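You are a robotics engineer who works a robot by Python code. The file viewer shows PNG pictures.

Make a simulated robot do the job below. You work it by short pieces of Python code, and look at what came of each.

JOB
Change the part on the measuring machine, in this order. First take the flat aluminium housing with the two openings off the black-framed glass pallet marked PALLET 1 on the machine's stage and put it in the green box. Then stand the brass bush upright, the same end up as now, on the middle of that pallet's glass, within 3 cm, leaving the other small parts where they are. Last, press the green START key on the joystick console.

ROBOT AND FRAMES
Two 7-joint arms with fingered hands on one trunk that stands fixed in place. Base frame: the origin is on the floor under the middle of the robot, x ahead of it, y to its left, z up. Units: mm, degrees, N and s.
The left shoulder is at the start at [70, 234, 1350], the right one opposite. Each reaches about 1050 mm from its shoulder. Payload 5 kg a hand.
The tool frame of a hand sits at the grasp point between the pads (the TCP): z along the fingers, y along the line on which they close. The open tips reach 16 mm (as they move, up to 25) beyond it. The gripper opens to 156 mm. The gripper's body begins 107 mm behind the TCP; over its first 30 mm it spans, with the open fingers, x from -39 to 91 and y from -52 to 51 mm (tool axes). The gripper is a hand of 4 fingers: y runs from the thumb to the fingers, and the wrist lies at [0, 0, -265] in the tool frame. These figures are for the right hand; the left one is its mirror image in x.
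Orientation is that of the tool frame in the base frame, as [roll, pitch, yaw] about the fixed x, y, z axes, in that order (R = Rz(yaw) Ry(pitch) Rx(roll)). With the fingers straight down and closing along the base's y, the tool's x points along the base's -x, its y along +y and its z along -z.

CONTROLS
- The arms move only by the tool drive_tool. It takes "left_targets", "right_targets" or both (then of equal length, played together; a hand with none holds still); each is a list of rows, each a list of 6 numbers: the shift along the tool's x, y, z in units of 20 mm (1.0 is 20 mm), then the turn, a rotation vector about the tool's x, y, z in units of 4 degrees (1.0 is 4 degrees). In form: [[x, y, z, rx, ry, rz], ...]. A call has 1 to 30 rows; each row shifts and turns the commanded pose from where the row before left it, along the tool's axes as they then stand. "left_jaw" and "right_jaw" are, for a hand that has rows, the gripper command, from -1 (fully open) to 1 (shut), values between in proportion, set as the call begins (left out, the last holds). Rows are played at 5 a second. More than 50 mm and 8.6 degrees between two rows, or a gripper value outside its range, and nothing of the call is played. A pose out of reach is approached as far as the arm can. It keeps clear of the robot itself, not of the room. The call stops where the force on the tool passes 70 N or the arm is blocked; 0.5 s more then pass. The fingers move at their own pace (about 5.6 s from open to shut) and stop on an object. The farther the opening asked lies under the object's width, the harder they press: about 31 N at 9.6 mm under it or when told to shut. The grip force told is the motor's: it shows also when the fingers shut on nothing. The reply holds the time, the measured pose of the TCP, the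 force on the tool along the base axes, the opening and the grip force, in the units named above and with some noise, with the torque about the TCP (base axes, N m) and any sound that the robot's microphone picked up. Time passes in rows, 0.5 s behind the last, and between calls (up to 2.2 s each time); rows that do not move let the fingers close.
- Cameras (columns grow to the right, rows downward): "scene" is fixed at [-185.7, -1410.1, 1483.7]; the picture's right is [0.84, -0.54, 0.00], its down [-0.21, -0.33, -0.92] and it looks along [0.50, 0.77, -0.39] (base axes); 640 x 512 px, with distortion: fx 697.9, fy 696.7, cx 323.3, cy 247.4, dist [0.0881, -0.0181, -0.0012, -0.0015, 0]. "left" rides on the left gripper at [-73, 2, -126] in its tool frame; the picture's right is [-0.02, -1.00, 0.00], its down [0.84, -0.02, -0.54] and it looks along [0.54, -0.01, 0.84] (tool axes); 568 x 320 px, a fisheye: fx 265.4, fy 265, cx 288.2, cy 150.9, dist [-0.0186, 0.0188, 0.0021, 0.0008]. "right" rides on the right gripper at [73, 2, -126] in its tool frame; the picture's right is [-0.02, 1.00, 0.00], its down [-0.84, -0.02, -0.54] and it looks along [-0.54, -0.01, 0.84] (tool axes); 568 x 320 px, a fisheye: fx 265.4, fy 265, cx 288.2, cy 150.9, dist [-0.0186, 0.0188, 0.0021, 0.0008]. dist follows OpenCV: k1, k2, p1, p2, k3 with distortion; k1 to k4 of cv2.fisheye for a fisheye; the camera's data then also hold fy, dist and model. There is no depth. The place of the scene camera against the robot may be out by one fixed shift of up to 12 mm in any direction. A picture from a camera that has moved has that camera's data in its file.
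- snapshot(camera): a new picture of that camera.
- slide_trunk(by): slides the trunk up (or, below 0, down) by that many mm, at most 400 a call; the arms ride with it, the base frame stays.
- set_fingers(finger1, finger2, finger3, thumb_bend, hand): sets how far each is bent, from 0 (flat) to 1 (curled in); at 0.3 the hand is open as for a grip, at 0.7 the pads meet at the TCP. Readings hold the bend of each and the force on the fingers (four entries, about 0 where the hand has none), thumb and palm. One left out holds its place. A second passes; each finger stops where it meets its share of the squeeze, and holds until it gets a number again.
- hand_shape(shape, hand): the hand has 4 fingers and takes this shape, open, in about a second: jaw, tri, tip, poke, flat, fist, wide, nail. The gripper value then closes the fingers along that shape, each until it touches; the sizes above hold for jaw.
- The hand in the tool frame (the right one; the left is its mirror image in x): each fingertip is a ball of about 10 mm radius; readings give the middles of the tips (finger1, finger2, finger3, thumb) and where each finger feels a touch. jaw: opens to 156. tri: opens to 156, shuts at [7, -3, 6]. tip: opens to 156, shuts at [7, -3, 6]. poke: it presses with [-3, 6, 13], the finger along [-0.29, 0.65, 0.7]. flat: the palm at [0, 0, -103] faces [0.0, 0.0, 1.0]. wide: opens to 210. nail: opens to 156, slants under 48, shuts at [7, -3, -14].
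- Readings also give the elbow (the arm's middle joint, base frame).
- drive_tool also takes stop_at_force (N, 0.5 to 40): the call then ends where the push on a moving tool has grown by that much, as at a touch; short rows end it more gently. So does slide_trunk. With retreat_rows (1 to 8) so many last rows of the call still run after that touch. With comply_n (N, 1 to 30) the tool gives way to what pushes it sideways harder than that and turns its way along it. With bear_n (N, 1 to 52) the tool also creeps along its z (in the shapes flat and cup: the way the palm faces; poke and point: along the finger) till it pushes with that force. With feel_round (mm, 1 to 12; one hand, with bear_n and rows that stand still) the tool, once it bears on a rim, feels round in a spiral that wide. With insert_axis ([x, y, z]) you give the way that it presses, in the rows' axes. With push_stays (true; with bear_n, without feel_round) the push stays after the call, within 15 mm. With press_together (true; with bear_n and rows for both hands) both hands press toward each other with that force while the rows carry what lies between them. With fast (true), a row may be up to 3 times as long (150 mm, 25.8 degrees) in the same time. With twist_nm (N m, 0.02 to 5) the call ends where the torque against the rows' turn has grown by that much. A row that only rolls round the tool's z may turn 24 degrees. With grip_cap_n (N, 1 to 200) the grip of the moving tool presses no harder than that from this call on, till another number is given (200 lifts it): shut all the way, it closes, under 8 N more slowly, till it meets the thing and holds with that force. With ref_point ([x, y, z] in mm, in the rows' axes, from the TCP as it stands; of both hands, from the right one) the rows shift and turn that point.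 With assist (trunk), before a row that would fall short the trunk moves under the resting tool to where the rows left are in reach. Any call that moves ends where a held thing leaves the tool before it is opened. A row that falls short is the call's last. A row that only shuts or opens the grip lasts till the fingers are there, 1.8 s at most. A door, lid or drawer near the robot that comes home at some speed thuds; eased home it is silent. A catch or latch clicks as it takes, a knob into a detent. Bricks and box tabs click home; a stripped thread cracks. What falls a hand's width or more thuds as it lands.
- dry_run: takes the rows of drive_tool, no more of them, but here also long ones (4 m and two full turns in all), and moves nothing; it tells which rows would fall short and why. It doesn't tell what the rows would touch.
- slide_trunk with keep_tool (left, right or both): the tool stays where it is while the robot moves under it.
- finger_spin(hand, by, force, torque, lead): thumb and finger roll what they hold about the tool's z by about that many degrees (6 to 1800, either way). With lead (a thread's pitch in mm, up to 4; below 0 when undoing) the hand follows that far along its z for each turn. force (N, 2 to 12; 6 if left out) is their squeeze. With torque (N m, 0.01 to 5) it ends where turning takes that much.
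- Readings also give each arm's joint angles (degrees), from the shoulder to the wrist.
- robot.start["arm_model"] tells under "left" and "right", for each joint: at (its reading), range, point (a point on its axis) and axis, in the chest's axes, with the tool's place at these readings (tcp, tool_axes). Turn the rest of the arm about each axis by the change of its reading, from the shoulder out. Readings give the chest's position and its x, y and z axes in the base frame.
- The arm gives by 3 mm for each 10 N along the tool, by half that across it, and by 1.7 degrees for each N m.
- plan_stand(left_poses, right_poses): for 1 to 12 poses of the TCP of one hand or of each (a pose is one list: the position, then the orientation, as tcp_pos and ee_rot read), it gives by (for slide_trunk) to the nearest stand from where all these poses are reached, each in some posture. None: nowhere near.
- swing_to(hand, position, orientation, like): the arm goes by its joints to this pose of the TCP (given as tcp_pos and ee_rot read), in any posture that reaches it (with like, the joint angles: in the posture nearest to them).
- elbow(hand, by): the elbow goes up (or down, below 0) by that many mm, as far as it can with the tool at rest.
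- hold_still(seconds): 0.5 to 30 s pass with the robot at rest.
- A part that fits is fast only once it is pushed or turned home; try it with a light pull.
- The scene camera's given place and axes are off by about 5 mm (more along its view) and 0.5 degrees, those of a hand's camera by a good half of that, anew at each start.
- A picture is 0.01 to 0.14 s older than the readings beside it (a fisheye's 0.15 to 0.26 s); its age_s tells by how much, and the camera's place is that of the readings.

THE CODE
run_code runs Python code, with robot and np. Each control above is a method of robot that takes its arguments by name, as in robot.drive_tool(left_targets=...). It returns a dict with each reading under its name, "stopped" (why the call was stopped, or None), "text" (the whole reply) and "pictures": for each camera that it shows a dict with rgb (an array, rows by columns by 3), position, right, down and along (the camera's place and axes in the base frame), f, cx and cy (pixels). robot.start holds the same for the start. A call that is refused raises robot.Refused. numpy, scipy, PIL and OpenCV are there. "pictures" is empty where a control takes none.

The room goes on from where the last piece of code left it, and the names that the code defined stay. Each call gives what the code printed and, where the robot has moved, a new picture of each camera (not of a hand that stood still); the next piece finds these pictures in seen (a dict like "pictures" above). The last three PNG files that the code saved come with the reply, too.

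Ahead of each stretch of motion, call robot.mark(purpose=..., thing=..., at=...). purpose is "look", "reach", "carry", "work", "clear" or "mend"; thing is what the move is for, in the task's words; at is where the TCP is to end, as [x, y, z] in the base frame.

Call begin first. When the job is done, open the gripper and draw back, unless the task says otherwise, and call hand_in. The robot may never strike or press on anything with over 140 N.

Request:
begin()

```text
The code runs in /workdir/runs/start0.
time_s: 0.0
left_tcp_pos: [616.3, -33.2, 1203.9]
left_ee_rot: [180.0, 0.0, -179.9]
left_wrist_force: [0.7, -0.6, 0.3]
left_torque: [0.01, 0.01, 0.0]
left_finger_gap: 156.0
left_grasp_force: 0.1
left_shape: jaw
left_bend: [0.3, 0.3, 0.3, 0.3]
left_finger forces: [0.1, 0.1, 0.0, 0.0, 0.1, 0.1]
left_fingertips: [[-22.3, 88.8, 5.9], [21.8, 87.2, 5.8], [22.2, -88.5, 6.0], [-21.8, -87.6, 6.4]]
left_joint angles: [91.4, 19.9, -76.2, 75.3, -92.3, 104.2, -34.7]
left_elbow: [411.2, 323.6, 1367.1]
right_tcp_pos: [479.7, -569.7, 1166.3]
right_ee_rot: [-180.0, 0.0, -180.0]
right_wrist_force: [-0.6, 0.0, -0.4]
right_torque: [0.01, -0.02, 0.0]
right_finger_gap: 155.9
right_grasp_force: 0.1
right_shape: jaw
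right_bend: [0.3, 0.3, 0.3, 0.3]
right_finger forces: [0.0, 0.1, 0.0, 0.0, 0.0, 0.0]
right_fingertips: [[22.7, 86.5, 6.5], [-21.3, 87.2, 7.2], [-22.0, -87.2, 5.6], [22.2, -87.5, 5.5]]
right_joint angles: [36.0, 103.2, -34.8, 94.2, -79.2, 91.1, 86.6]
right_elbow: [55.2, -580.3, 1412.4]
trunk travel left (down, up): [-736.0, 204.0]
chest position: [-0.1, 0.6, 1349.6]
chest axes: [[1.0, 0.0004, -0.0002], [-0.0004, 1.0, 0.0002], [0.0002, -0.0002, 1.0]]
at 0 s; pictures: scene, right, left
```

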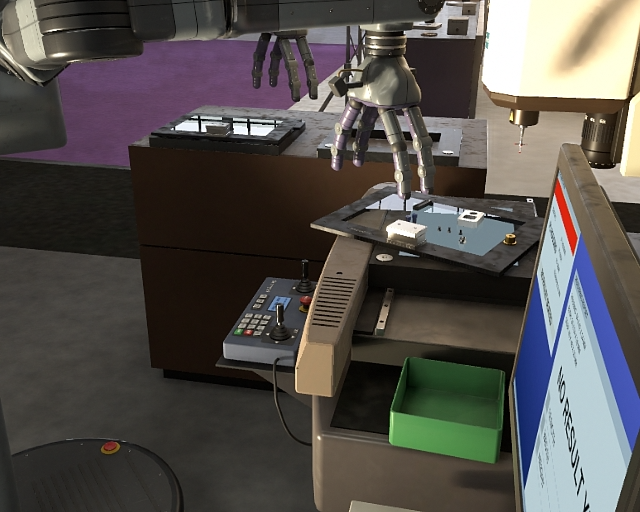

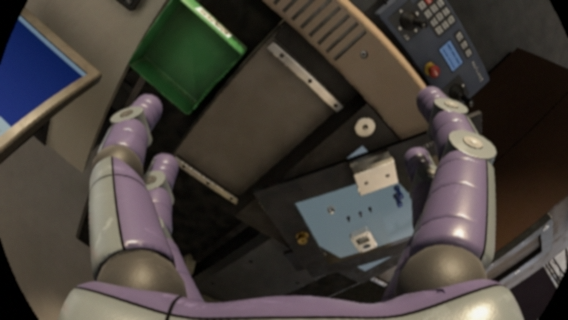

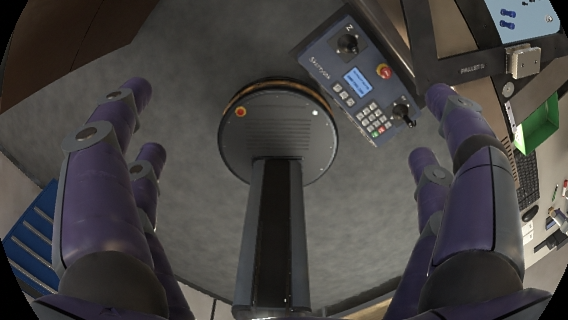

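```python
import numpy as np, cv2, json
from PIL import Image
st=robot.start
print(st.keys())
for k,p in st['pictures'].items():
    print(k,{a:b for a,b in p.items() if a!='rgb'})
print(json.dumps(st['arm_model']))
def save(rgb,name,box=None,s=3):
    im=Image.fromarray(rgb)
    if box: im=im.crop(box)
    im=im.resize((int(im.width*s),int(im.height*s)),Image.BICUBIC); im.save(name)
P0=st['pictures']
save(P0['scene']['rgb'],'a.png',(300,170,560,300),6)
save(P0['right']['rgb'],'b.png',None,3)
save(P0['left']['rgb'],'c.png',None,3)
```

```text
dict_keys(['stopped', 'text', 'time_s', 'left_tcp_pos', 'left_ee_rot', 'left_wrist_force', 'left_torque', 'left_finger_gap', 'left_grasp_force', 'left_shape', 'left_bend', 'left_finger forces', 'left_fingertips', 'left_joint angles', 'left_elbow', 'right_tcp_pos', 'right_ee_rot', 'right_wrist_force', 'right_torque', 'right_finger_gap', 'right_grasp_force', 'right_shape', 'right_bend', 'right_finger forces', 'right_fingertips', 'right_joint angles', 'right_elbow', 'trunk travel left (down, up)', 'chest position', 'chest axes', 'pictures', 'arm_model'])
scene {'position': array([ -185.7, -1410.1,  1483.7]), 'right': array([ 0.8386, -0.5448,  0.    ]), 'down': array([-0.2142, -0.3297, -0.9194]), 'along': array([ 0.5009,  0.771 , -0.3932]), 'f': 697.9, 'cx': 323.3, 'cy': 247.4, 'fy': 696.7, 'dist': array([ 0.0881, -0.0181, -0.0012, -0.0015,  0.    ]), 'model': 'radial', 'age_s': 0.019}
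right {'position': array([ 407.3, -568.1, 1291.1]), 'right': array([2.350e-02, 9.997e-01, 5.000e-04]), 'down': array([ 0.8375, -0.0199,  0.5462]), 'along': array([ 0.546 , -0.0124, -0.8377]), 'f': 265.4, 'cx': 288.2, 'cy': 150.9, 'fy': 265.0, 'dist': array([-0.0186,  0.0188,  0.0021,  0.0008]), 'model': 'fisheye', 'age_s': 0.196}
left {'position': array([ 689.2,  -32.5, 1328.9]), 'right': array([ 0.0264, -0.9997, -0.0021]), 'down': array([-0.8381, -0.0233,  0.545 ]), 'along': array([-0.5448, -0.0126, -0.8384]), 'f': 265.4, 'cx': 288.2, 'cy': 150.9, 'fy': 265.0, 'dist': array([-0.0186,  0.0188,  0.0021,  0.0008]), 'model': 'fisheye', 'age_s': 0.2}
{"left": {"at": [91.45, 19.93, -76.21, 75.3, -92.33, 104.16, -34.72], "range": [[-66.0, 170.0], [-23.0, 147.0], [-147.0, 147.0], [2.0, 144.0], [-164.0, 164.0], [-115.0, 115.0], [-172.0, 172.0]], "point": [[69.8, 157.3, 0.1], [69.8, 233.9, 0.0], [168.9, 269.9, 2.5], [410.7, 323.8, 16.5], [512.6, 234.5, 48.3], [615.7, -33.1, 118.7], [615.7, -33.1, 63.7]], "axis": [[0.0, -1.0, 0.0002], [-0.0254, 0.0002, 0.9997], [-0.9398, -0.341, -0.0238], [0.1059, -0.2243, -0.9687], [-0.5528, 0.7965, -0.2449], [0.8216, 0.5701, -0.0002], [0.0, 0.0004, 1.0]], "slides": [false, false, false, false, false, false, false], "tcp": [615.7, -33.2, -145.9], "tool_axes": [[-1.0, -0.0006, 0.0], [-0.0006, 1.0, -0.0004], [0.0, -0.0004, -1.0]]}, "right": {"at": [36.02, 103.2, -34.83, 94.2, -79.25, 91.11, 86.62], "range": [[-66.0, 170.0], [-23.0, 147.0], [-147.0, 147.0], [2.0, 144.0], [-164.0, 164.0], [-115.0, 115.0], [-172.0, 172.0]], "point": [[69.8, -156.7, 0.1], [69.8, -233.3, 0.1], [55.6, -335.9, 19.6], [55.1, -579.7, 66.2], [188.1, -619.8, 75.0], [478.9, -568.9, 80.5], [478.9, -568.9, 25.5]], "axis": [[0.0, -1.0, 0.0002], [-0.8088, -0.0001, -0.5881], [-0.1343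, -0.9736, 0.1848], [-0.0082, 0.1876, 0.9822], [0.9981, -0.0587, 0.0195], [0.0587, 0.9983, -0.0003], [0.0002, -0.0003, -1.0]], "slides": [false, false, false, false, false, false, false], "tcp": [479.0, -569.0, -184.1], "tool_axes": [[-1.0, -0.0003, -0.0002], [-0.0003, 1.0, -0.0003], [0.0002, -0.0003, -1.0]]}}
at 0 s; pictures: a.png, b.png, c.png
```

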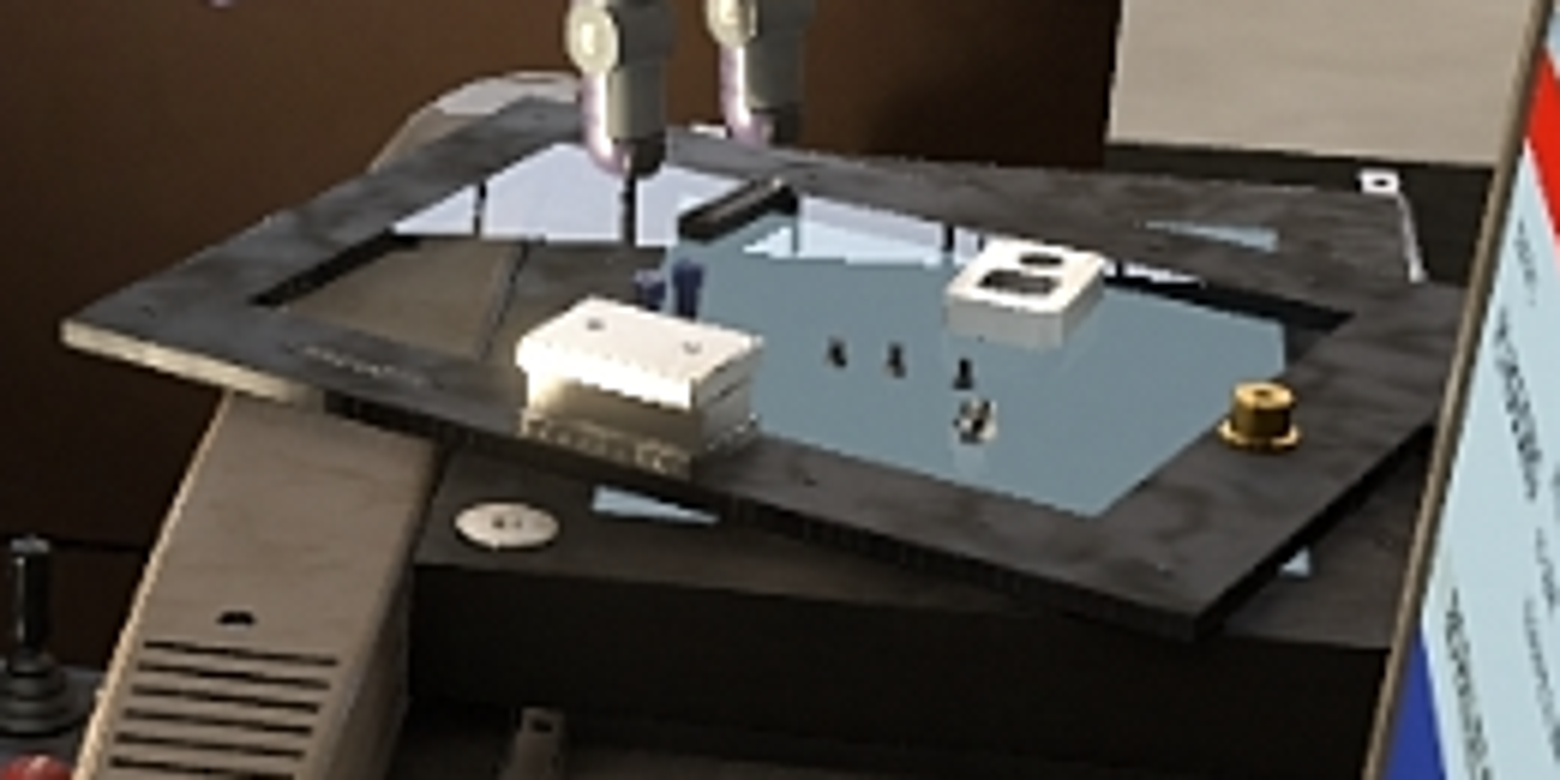

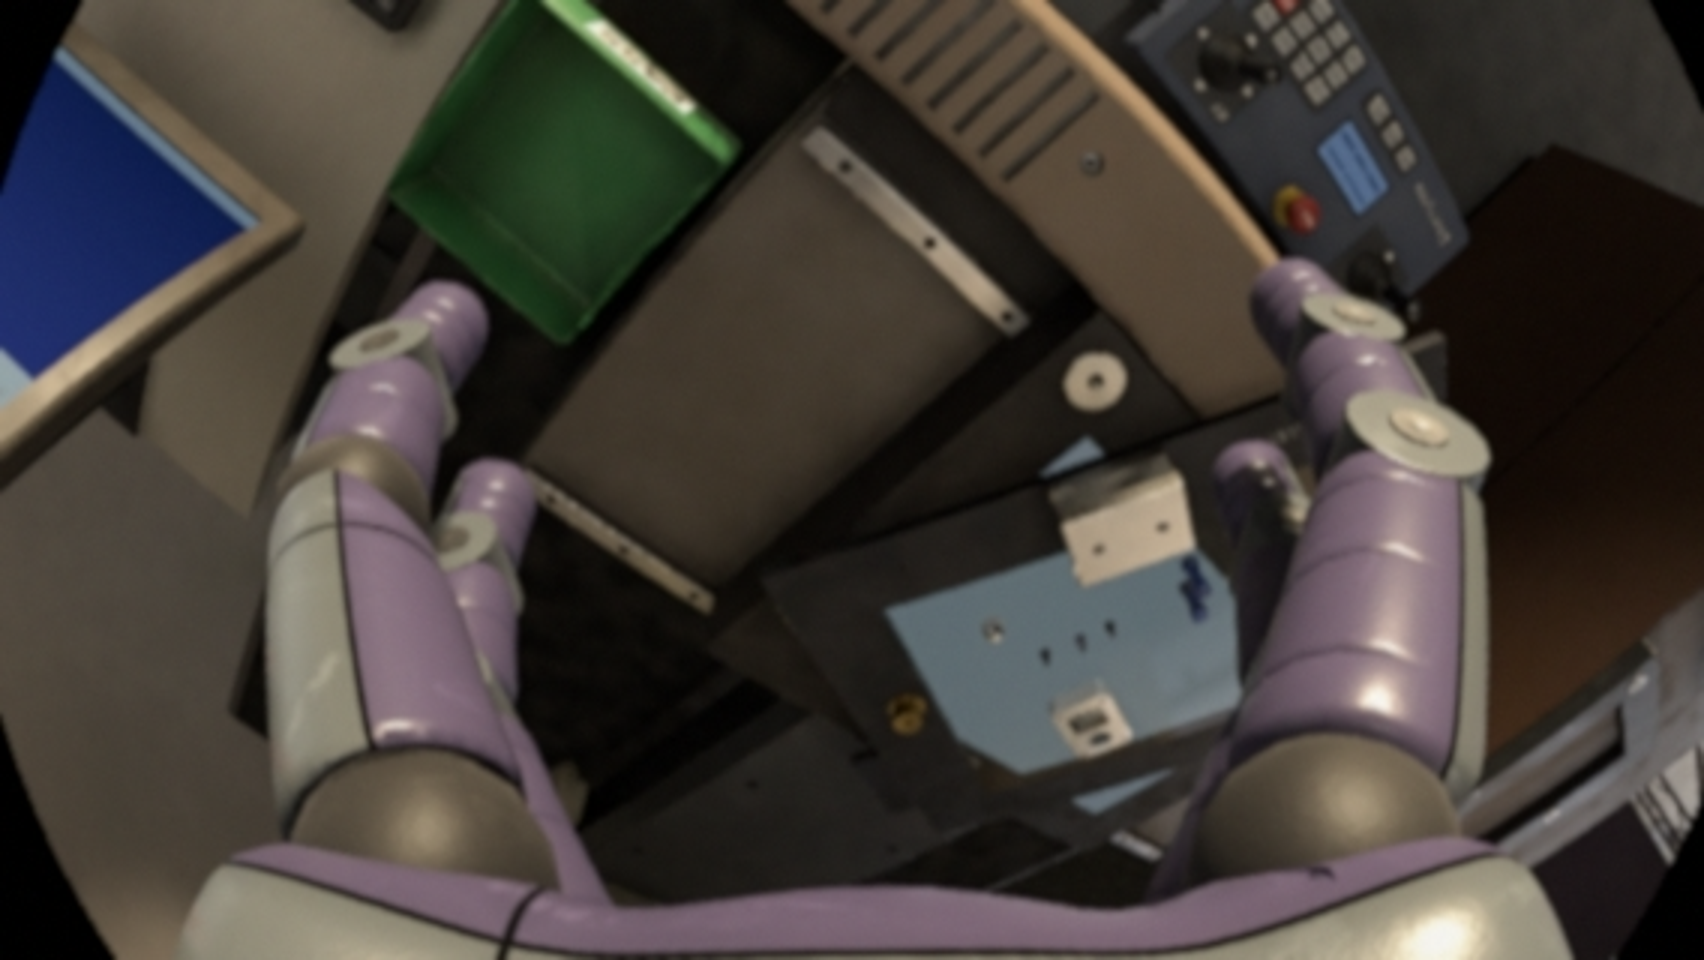

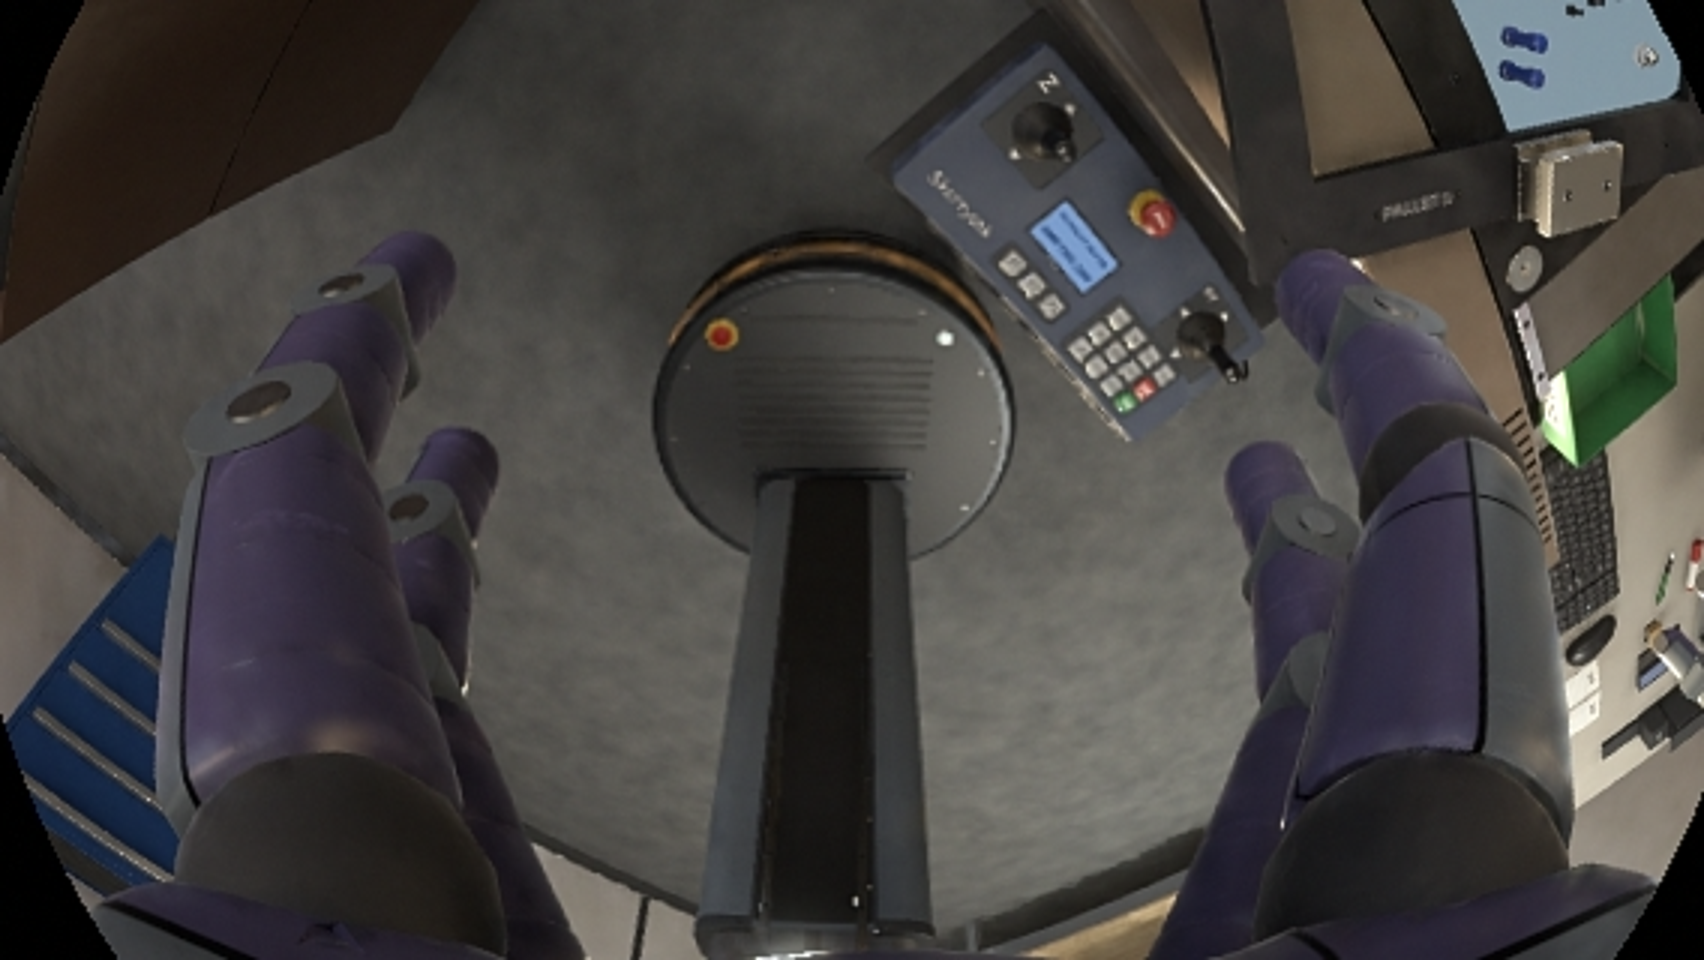

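```python
from scipy.spatial.transform import Rotation as Rot
from scipy.optimize import least_squares
from PIL import ImageDraw
np.set_printoptions(precision=1,suppress=True)
def K(p): return np.array([[p['f'],0,p['cx']],[0,p['fy'],p['cy']],[0,0,1.]])
def Rc(p): return np.array([p['right'],p['down'],p['along']],float)
def ray(p,uv):
    uv=np.array(uv,float).reshape(-1,1,2)
    if p['model']=='fisheye': n=cv2.fisheye.undistortPoints(uv,K(p),np.array(p['dist'],float))
    else: n=cv2.undistortPoints(uv,K(p),np.array(p['dist'],float))
    n=n.reshape(-1,2); d=np.c_[n,np.ones(len(n))]@Rc(p)
    d/=np.linalg.norm(d,axis=1,keepdims=True)
    return d[0] if len(d)==1 else d
def proj(p,X):
    X=np.array(X,float).reshape(-1,3); c=(X-p['position'])@Rc(p).T
    if p['model']=='fisheye':
        r=np.hypot(c[:,0],c[:,1]); th=np.arctan2(r,c[:,2]); k=p['dist']
        td=th*(1+k[0]*th**2+k[1]*th**4+k[2]*th**6+k[3]*th**8)
        s=td/np.maximum(r,1e-9); uv=np.c_[p['f']*c[:,0]*s+p['cx'],p['fy']*c[:,1]*s+p['cy']]
    else:
        uv=cv2.projectPoints(c.reshape(-1,1,3),np.zeros(3),np.zeros(3),K(p),np.array(p['dist'],float))[0].reshape(-1,2)
    return uv[0] if len(uv)==1 else uv
def onz(p,uv,z):
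    d=ray(p,uv); return p['position']+d*((z-p['position'][2])/d[...,2])[...,None]
def tri(obs):
    A=np.zeros((3,3));b=np.zeros(3)
    for p,uv in obs:
        d=ray(p,uv);M=np.eye(3)-np.outer(d,d);A+=M;b+=M@p['position']
    X=np.linalg.solve(A,b)
    return X,[np.round(proj(p,X)-np.array(uv),1) for p,uv in obs]
def snap(cam,n=6):
    ps=[robot.snapshot(camera=cam)['pictures'][cam] for i in range(n)]
    p=dict(ps[-1]); p['rgb']=np.mean([q['rgb'].astype(float) for q in ps],0).round().astype(np.uint8)
    for k in ['position','right','down','along']: p[k]=np.mean([q[k] for q in ps],0)
    return p
def crop(p,name,box,s=8,step=10,gamma=1.0,pts=None):
    a=(255*(p['rgb']/255.)**gamma).astype(np.uint8)
    im=Image.fromarray(a).crop(box); im=im.resize((im.width*s,im.height*s),Image.BICUBIC)
    d=ImageDraw.Draw(im)
    for u in range(-(-box[0]//step)*step,box[2],step):
        x=(u-box[0]+.5)*s; d.line([x,0,x,8],fill='yellow'); d.text((x+2,8),str(u),fill='yellow')
    for v in range(-(-box[1]//step)*step,box[3],step):
        y=(v-box[1]+.5)*s; d.line([0,y,8,y],fill='yellow'); d.text((10,y-4),str(v),fill='yellow')
    if pts is not None:
        for u,v in np.array(pts).reshape(-1,2):
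            x=(u-box[0]+.5)*s;y=(v-box[1]+.5)*s; d.ellipse([x-2,y-2,x+2,y+2],fill='red')
    im.save(name)
def ortho(p,name,z,xr,yr,s=2,gamma=1.0,step=50,pts=None):
    # picture: x up, y left
    xs=np.arange(xr[1],xr[0],-1/s); ys=np.arange(yr[1],yr[0],-1/s)
    Y,X=np.meshgrid(ys,xs); uv=proj(p,np.c_[X.ravel(),Y.ravel(),np.full(X.size,z)]).astype(np.float32)
    a=cv2.remap(p['rgb'],uv[:,0].reshape(X.shape),uv[:,1].reshape(X.shape),cv2.INTER_CUBIC)
    a=(255*(a/255.)**gamma).astype(np.uint8)
    im=Image.fromarray(a); d=ImageDraw.Draw(im)
    for x in range(-(-xr[0]//step)*step,xr[1],step):
        d.text((2,(xr[1]-x)*s-5),str(x),fill='yellow')
        for y in range(-(-yr[0]//step)*step,yr[1],step):
            u,v=(yr[1]-y)*s,(xr[1]-x)*s; d.line([u-3,v,u+3,v],fill='yellow'); d.line([u,v-3,u,v+3],fill='yellow')
    for y in range(-(-yr[0]//step)*step,yr[1],step): d.text(((yr[1]-y)*s-8,2),str(y),fill='yellow')
    if pts is not None:
        for q in pts:
            u,v=(yr[1]-q[1])*s,(xr[1]-q[0])*s; d.ellipse([u-2,v-2,u+2,v+2],fill='red')
    im.save(name)
S0=snap('scene');R0=snap('right');L0=snap('left')
print(R0['position'],L0['position'],robot.snapshot(camera='scene')['text'][:200])
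crop(S0,'a.png',(380,185,550,285),9,gamma=0.8)
crop(R0,'b.png',(245,105,435,290),7,gamma=0.7)
crop(L0,'c.png',(285,0,568,160),6,gamma=0.7)
```

```text
[ 407.3 -568.1 1291.1] [ 689.2  -32.5 1328.9] taken
at 0 s; pictures: a.png, b.png, c.png
```

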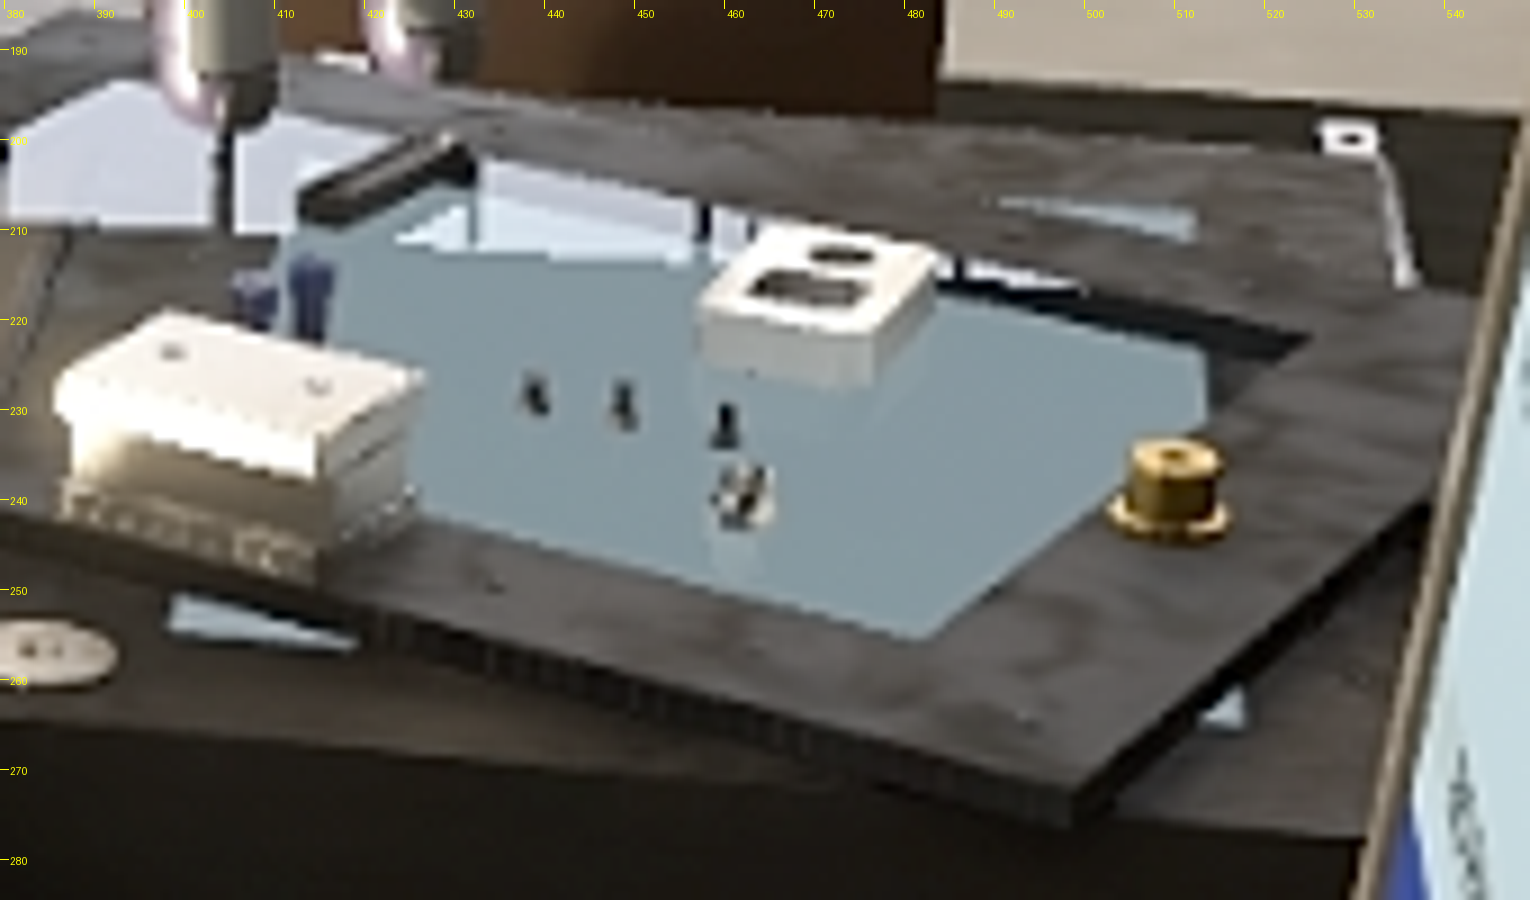

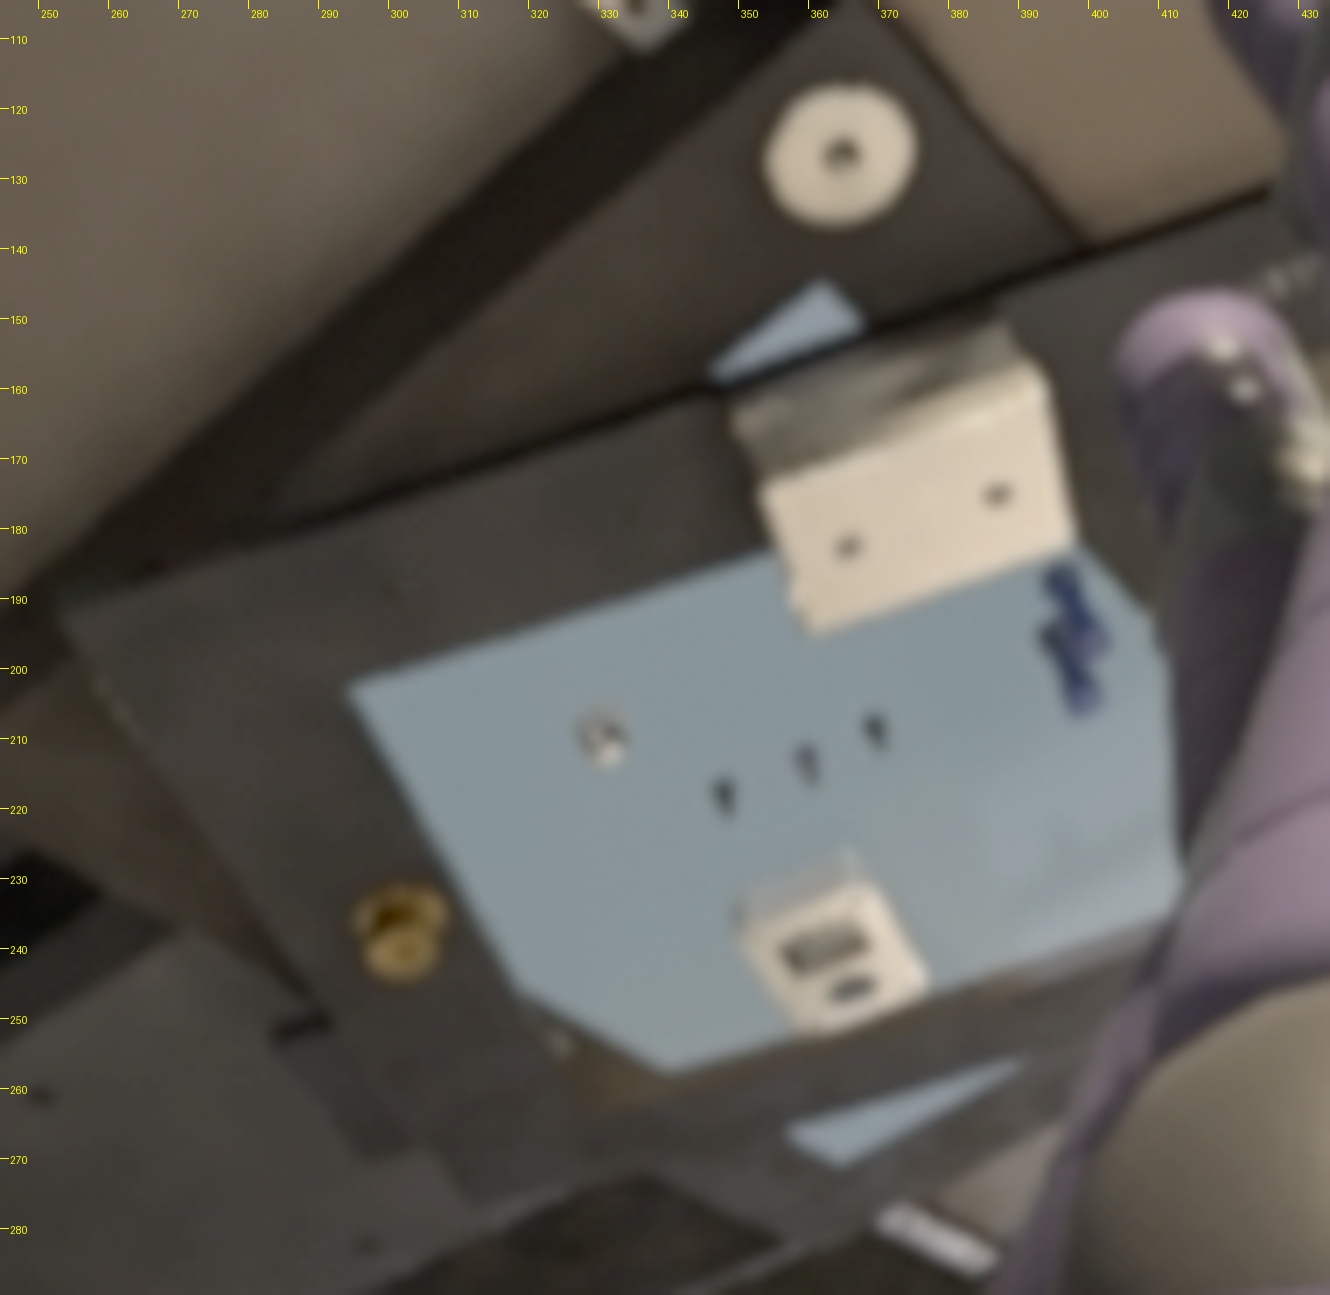

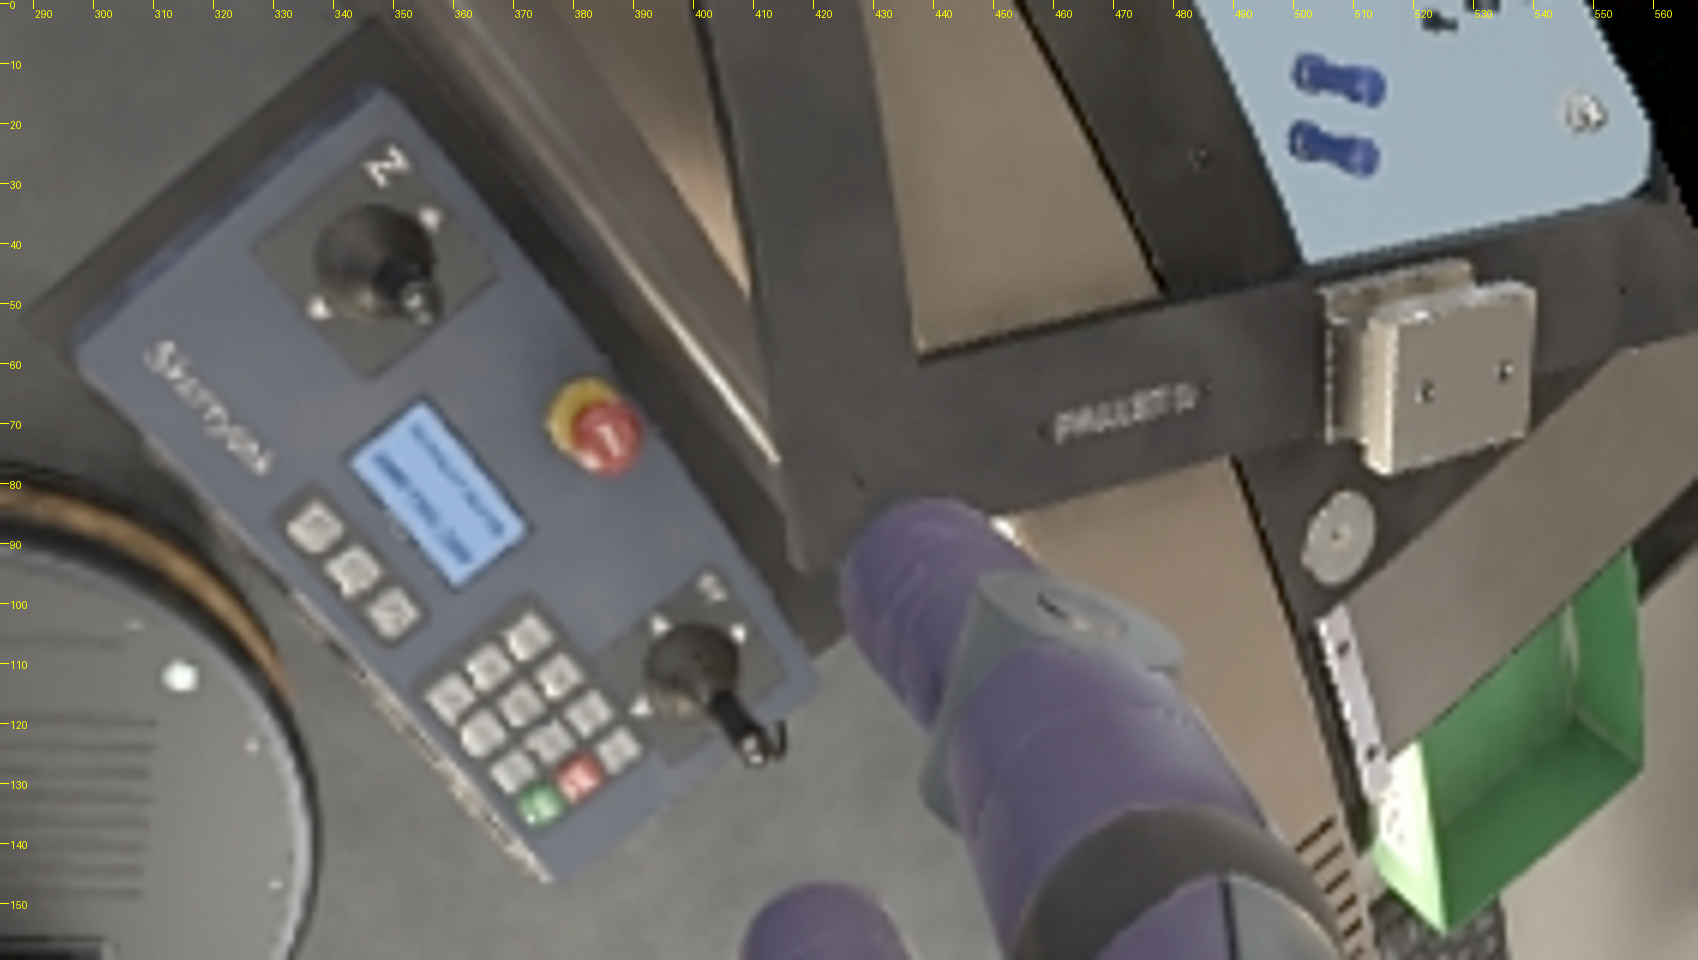

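```python
def c2(box,s): return lambda x,y:(box[0]+x/s-.5,box[1]+y/s-.5)
a=c2((380,185),9);b=c2((245,105),7);c=c2((285,0),6)
M={
'hole1':[(S0,a(172,351)),(R0,b(997,494)),(L0,c(1427,391))],
'hole2':[(S0,a(318,386)),(R0,b(848,547)),(L0,c(1505,371))],
'disc':[(S0,a(40,650)),(R0,b(841,154)),(L0,c(1339,536))],
'nut':[(S0,a(744,497)),(R0,b(603,738)),(L0,c(1585,112))],
'bushtop':[(S0,a(1175,457)),(R0,b(402,953))],
'bushbase':[(S0,a(1171,515)),(R0,b(401,917))],
'glassNR':[(S0,a(925,641)),(R0,b(346,688))],
'glassFR':[(S0,a(1315,336)),(R0,b(595,1115))],
'palNR':[(S0,a(1073,792)),(R0,b(55,612))],
'h_big':[(S0,a(810,290)),(R0,b(825,950))],
'h_small':[(S0,a(842,255)),(R0,b(852,989))],
'h1':[(S0,a(697,305)),(R0,b(866,882))],
'h2':[(S0,a(868,333)),(R0,b(741,932))],
'h3':[(S0,a(940,250)),(R0,b(815,1040))],
'h4':[(S0,a(768,224)),(R0,b(931,985))],
's1':[(S0,a(535,395)),(R0,b(876,732))],
's2':[(S0,a(624,406)),(R0,b(807,763))],
's3':[(S0,a(726,427)),(R0,b(724,796))],
'blue1top':[(S0,a(254,280)),(R0,b(1094,642)),(L0,c(1367,160))],
'blue2top':[(S0,a(311,266)),(R0,b(1083,702)),(L0,c(1373,89))],
}
for k,o in M.items(): print(k,*tri(o))
crop(S0,'a.png',(205,245,345,375),9,gamma=0.8)
crop(R0,'b.png',(365,0,500,115),9,gamma=0.7)
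crop(S0,'c.png',(300,170,430,260),11,gamma=0.7)
```

```text
hole1 [ 647.4 -421.2  990.5] [array([ 6., -2.]), array([ 1.7, -1.8]), array([-3.5,  3. ])]
hole2 [ 660.4 -453.9  990.8] [array([ 5.8, -2.3]), array([ 1.6, -1.7]), array([-3.5,  2.7])]
disc [ 588.3 -453.7  944.1] [array([ 6.2, -1.5]), array([ 1.8, -2.1]), array([-2.8,  2.5])]
nut [ 746.  -497.6  962.2] [array([ 5.8, -3. ]), array([ 1.6, -1.4]), array([-3.5,  2.8])]
bushtop [ 811.4 -549.9  974. ] [array([ 2.4, -2.6]), array([ 0.7, -3.3])]
bushbase [ 812.9 -549.5  959.9] [array([ 2.4, -2.6]), array([ 0.8, -3.3])]
glassNR [ 727.2 -563.5  954.9] [array([ 2.8, -2.3]), array([ 1.1, -3.6])]
glassFR [ 928.1 -484.9  956.6] [array([ 1.9, -2.5]), array([ 0.4, -2.7])]
palNR [ 699.1 -633.   955.2] [array([ 3.3, -2.7]), array([ 1.3, -4.1])]
h_big [ 821.7 -429.1  972.5] [array([ 2.5, -2.5]), array([ 0.8, -3.5])]
h_small [ 842.4 -417.5  973.1] [array([ 2.2, -2.3]), array([ 0.7, -3.1])]
h1 [ 793.3 -422.1  971.9] [array([ 2.5, -2.2]), array([ 0.9, -3.4])]
h2 [ 814.2 -454.9  970.9] [array([ 2.2, -2.1]), array([ 0.7, -3. ])]
h3 [ 868. -424.  972.] [array([ 2.3, -2.7]), array([ 0.6, -3.4])]
h4 [ 843.  -392.6  973.5] [array([ 2.3, -2.4]), array([ 0.7, -3.3])]
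s1 [ 743.4 -425.6  961.4] [array([ 3.1, -2.2]), array([ 1.3, -3.9])]
s2 [ 753.2 -443.3  962.4] [array([ 2.8, -2.2]), array([ 1.2, -3.7])]
s3 [ 764.2 -464.4  962.2] [array([ 2.8, -2.3]), array([ 1.1, -3.7])]
blue1top [ 703.4 -380.7  982.7] [array([ 5.5, -1.9]), array([ 1.5, -0.8]), array([-3.9,  3.5])]
blue2top [ 723.  -378.1  982.3] [array([ 5.7, -2.3]), array([ 1.6, -1.4]), array([-3.8,  3.4])]
at 0 s; pictures: a.png, b.png, c.png
```

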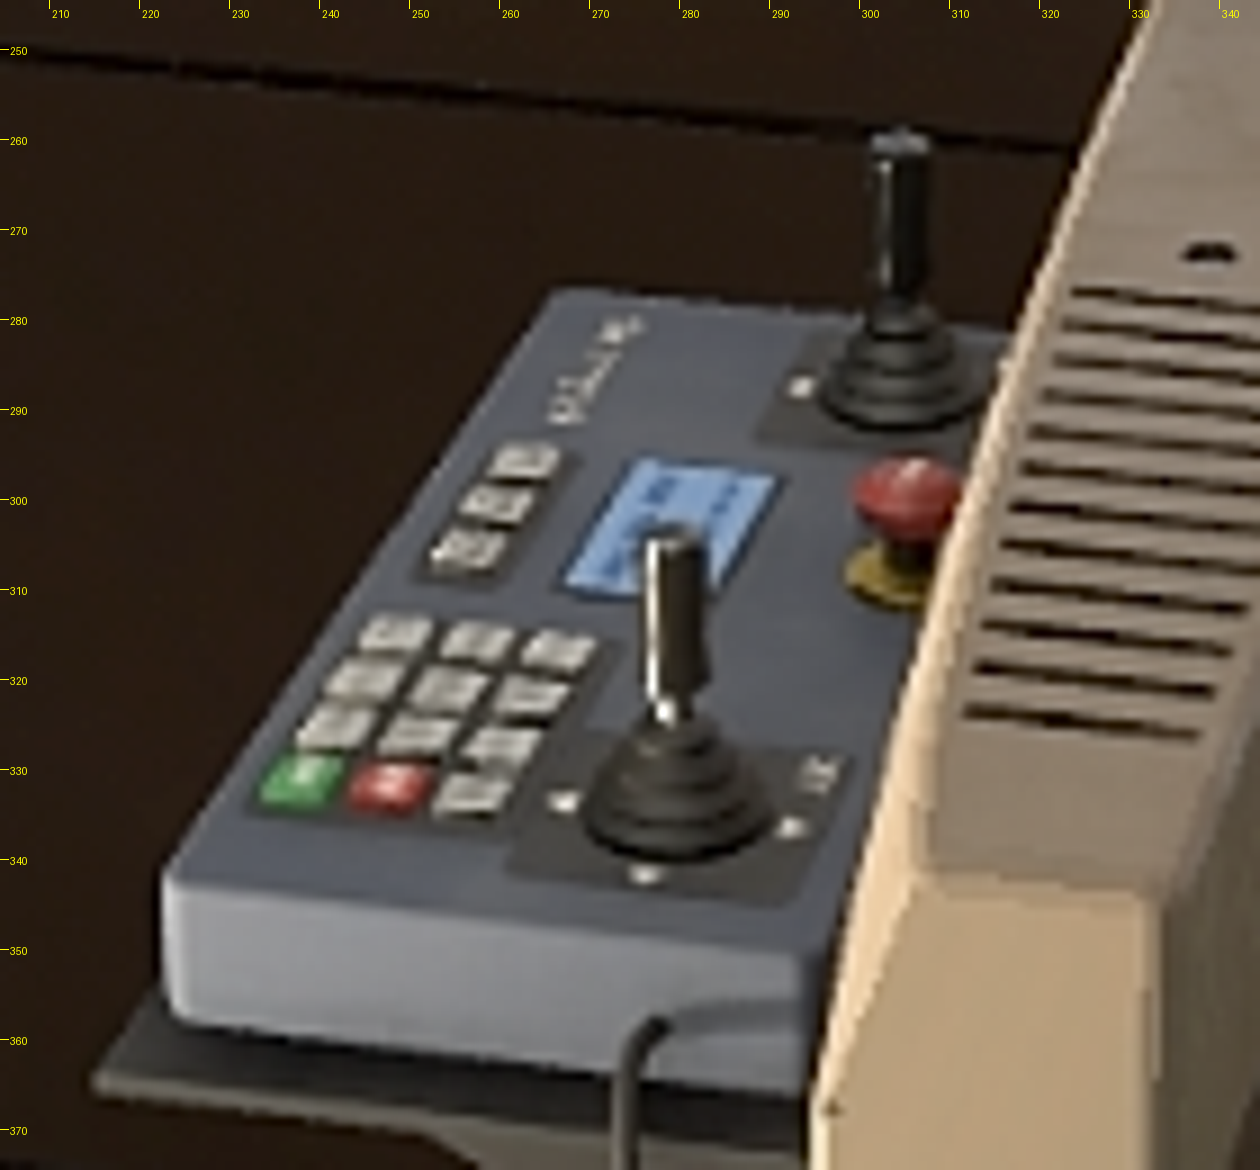

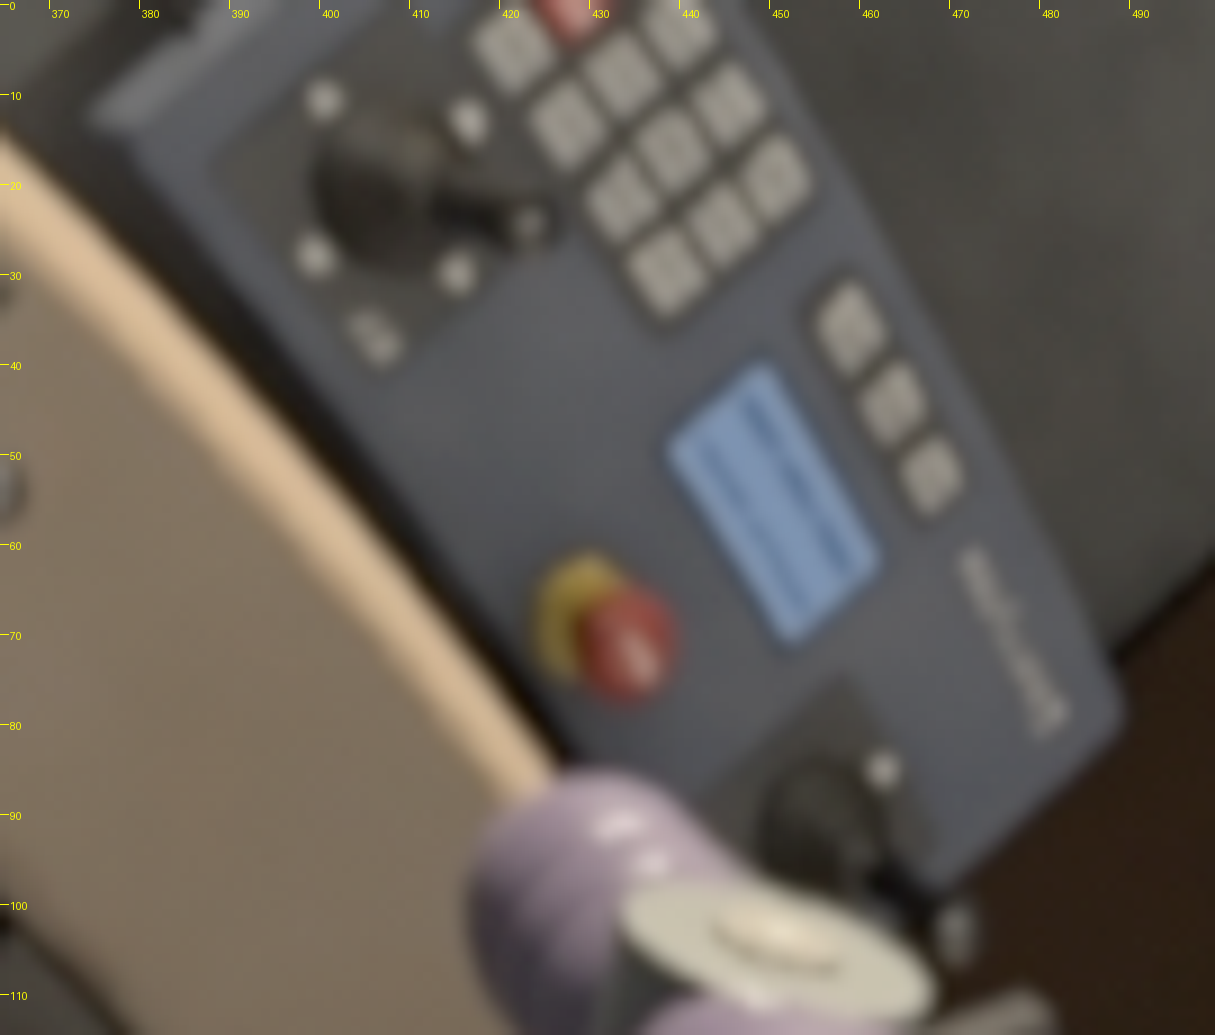

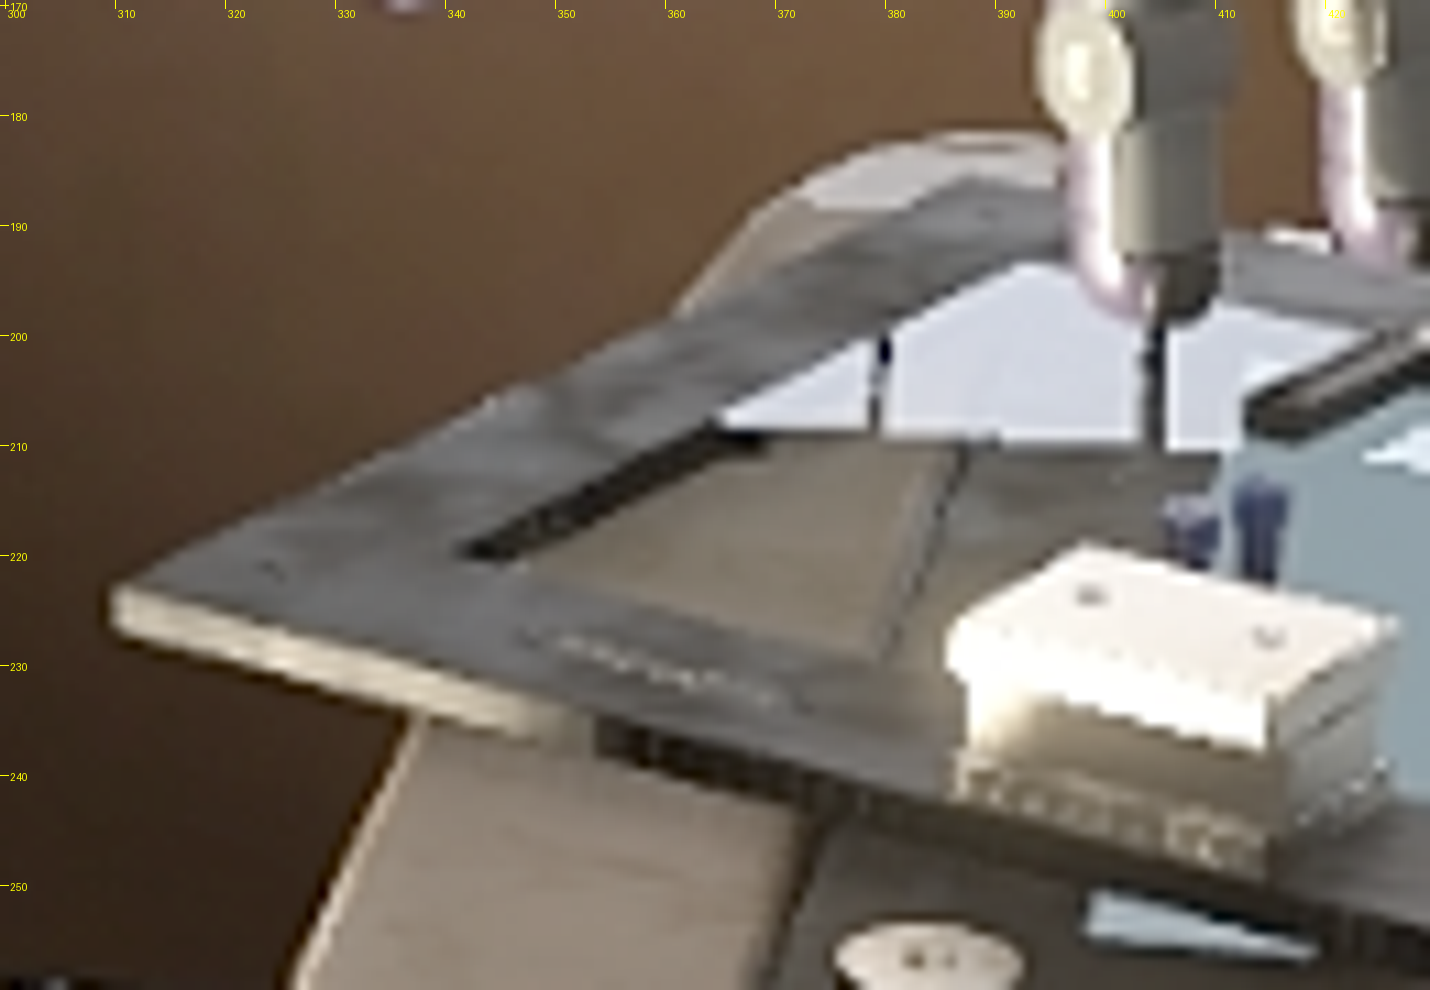

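```python
a2=c2((205,245),9);b2=c2((365,0),9);a3=c2((300,170),11)
M.update({
'kg':[(S0,a2(301,779)),(L0,c(540,805))],
'kr':[(S0,a2(389,784)),(L0,c(579,777))],
'k43':[(S0,a2(473,790)),(L0,c(618,749)),(R0,b2(513,47))],
'k33':[(S0,a2(503,741)),(L0,c(588,713)),(R0,b2(568,124))],
'k32':[(S0,a2(418,733)),(L0,c(549,742)),(R0,b2(622,72))],
'k23':[(S0,a2(532,693)),(L0,c(559,675)),(R0,b2(620,199))],
'k22':[(S0,a2(449,686)),(L0,c(520,705)),(R0,b2(673,149))],
'k21':[(S0,a2(365,678)),(L0,c(482,734)),(R0,b2(728,103))],
'k13':[(S0,a2(559,648)),(L0,c(528,636)),(R0,b2(665,273))],
'k12':[(S0,a2(478,640)),(L0,c(489,667)),(R0,b2(723,223))],
'k11':[(S0,a2(397,633)),(L0,c(449,697)),(R0,b2(777,178))],
'f1':[(S0,a2(525,459)),(L0,c(315,525)),(R0,b2(931,475))],
'f2':[(S0,a2(497,502)),(L0,c(353,570)),(R0,b2(893,404))],
'f3':[(S0,a2(468,548)),(L0,c(391,613)),(R0,b2(851,328))],
'dotZ':[(S0,a2(801,386)),(L0,c(319,309)),(R0,b2(882,769))],
'dotA':[(S0,a2(565,801)),(R0,b2(468,120)),(L0,c(641,708))],
'dotB':[(S0,a2(791,827)),(R0,b2(315,256)),(L0,c(738,633))],
'dotC':[(S0,a2(645,874)),(R0,b2(324,100))],
'dotD':[(R0,b2(457,273)),(L0,c(660,626))],
'joyXY':[(S0,a2(672,535)),(R0,b2(530,222)),(L0,c(755,750))],
'joyZ':[(S0,a2(900,139)),(R0,b2(955,930)),(L0,c(421,303))],
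'glassNL':[(S0,a3(452,553)),(L0,c(918,364))],
'palNL':[(S0,a3(110,588)),(L0,c(794,573))],
})
def Rt(rot): return Rot.from_euler('xyz',rot,degrees=True).as_matrix()
tipsT=np.array([[22,88,6],[-22,88,6],[-22,-88,6],[22,-88,6.]])
TR=np.array(st['right_tcp_pos'])+tipsT@Rt(st['right_ee_rot']).T
TL=np.array(st['left_tcp_pos'])+tipsT@Rt(st['left_ee_rot']).T
def circ(p,X,r=10,n=24):
    d=X-p['position'];d/=np.linalg.norm(d);u=np.cross(d,[0,0,1.]);u/=np.linalg.norm(u);v=np.cross(d,u)
    t=np.linspace(0,2*np.pi,n,endpoint=False)
    return proj(p,X+r*(np.outer(np.cos(t),u)+np.outer(np.sin(t),v)))
crop(S0,'a.png',(240,60,445,210),7,pts=np.vstack([circ(S0,X,n=12) for X in np.r_[TR,TL]]),gamma=.7)
crop(R0,'b.png',(110,70,470,200),4,pts=np.vstack([circ(R0,X) for X in TR]),gamma=.7)
crop(L0,'c.png',(110,60,470,200),4,pts=np.vstack([circ(L0,X) for X in TL]),gamma=.7)
```

```text
at 0 s; pictures: a.png, b.png, c.png
```

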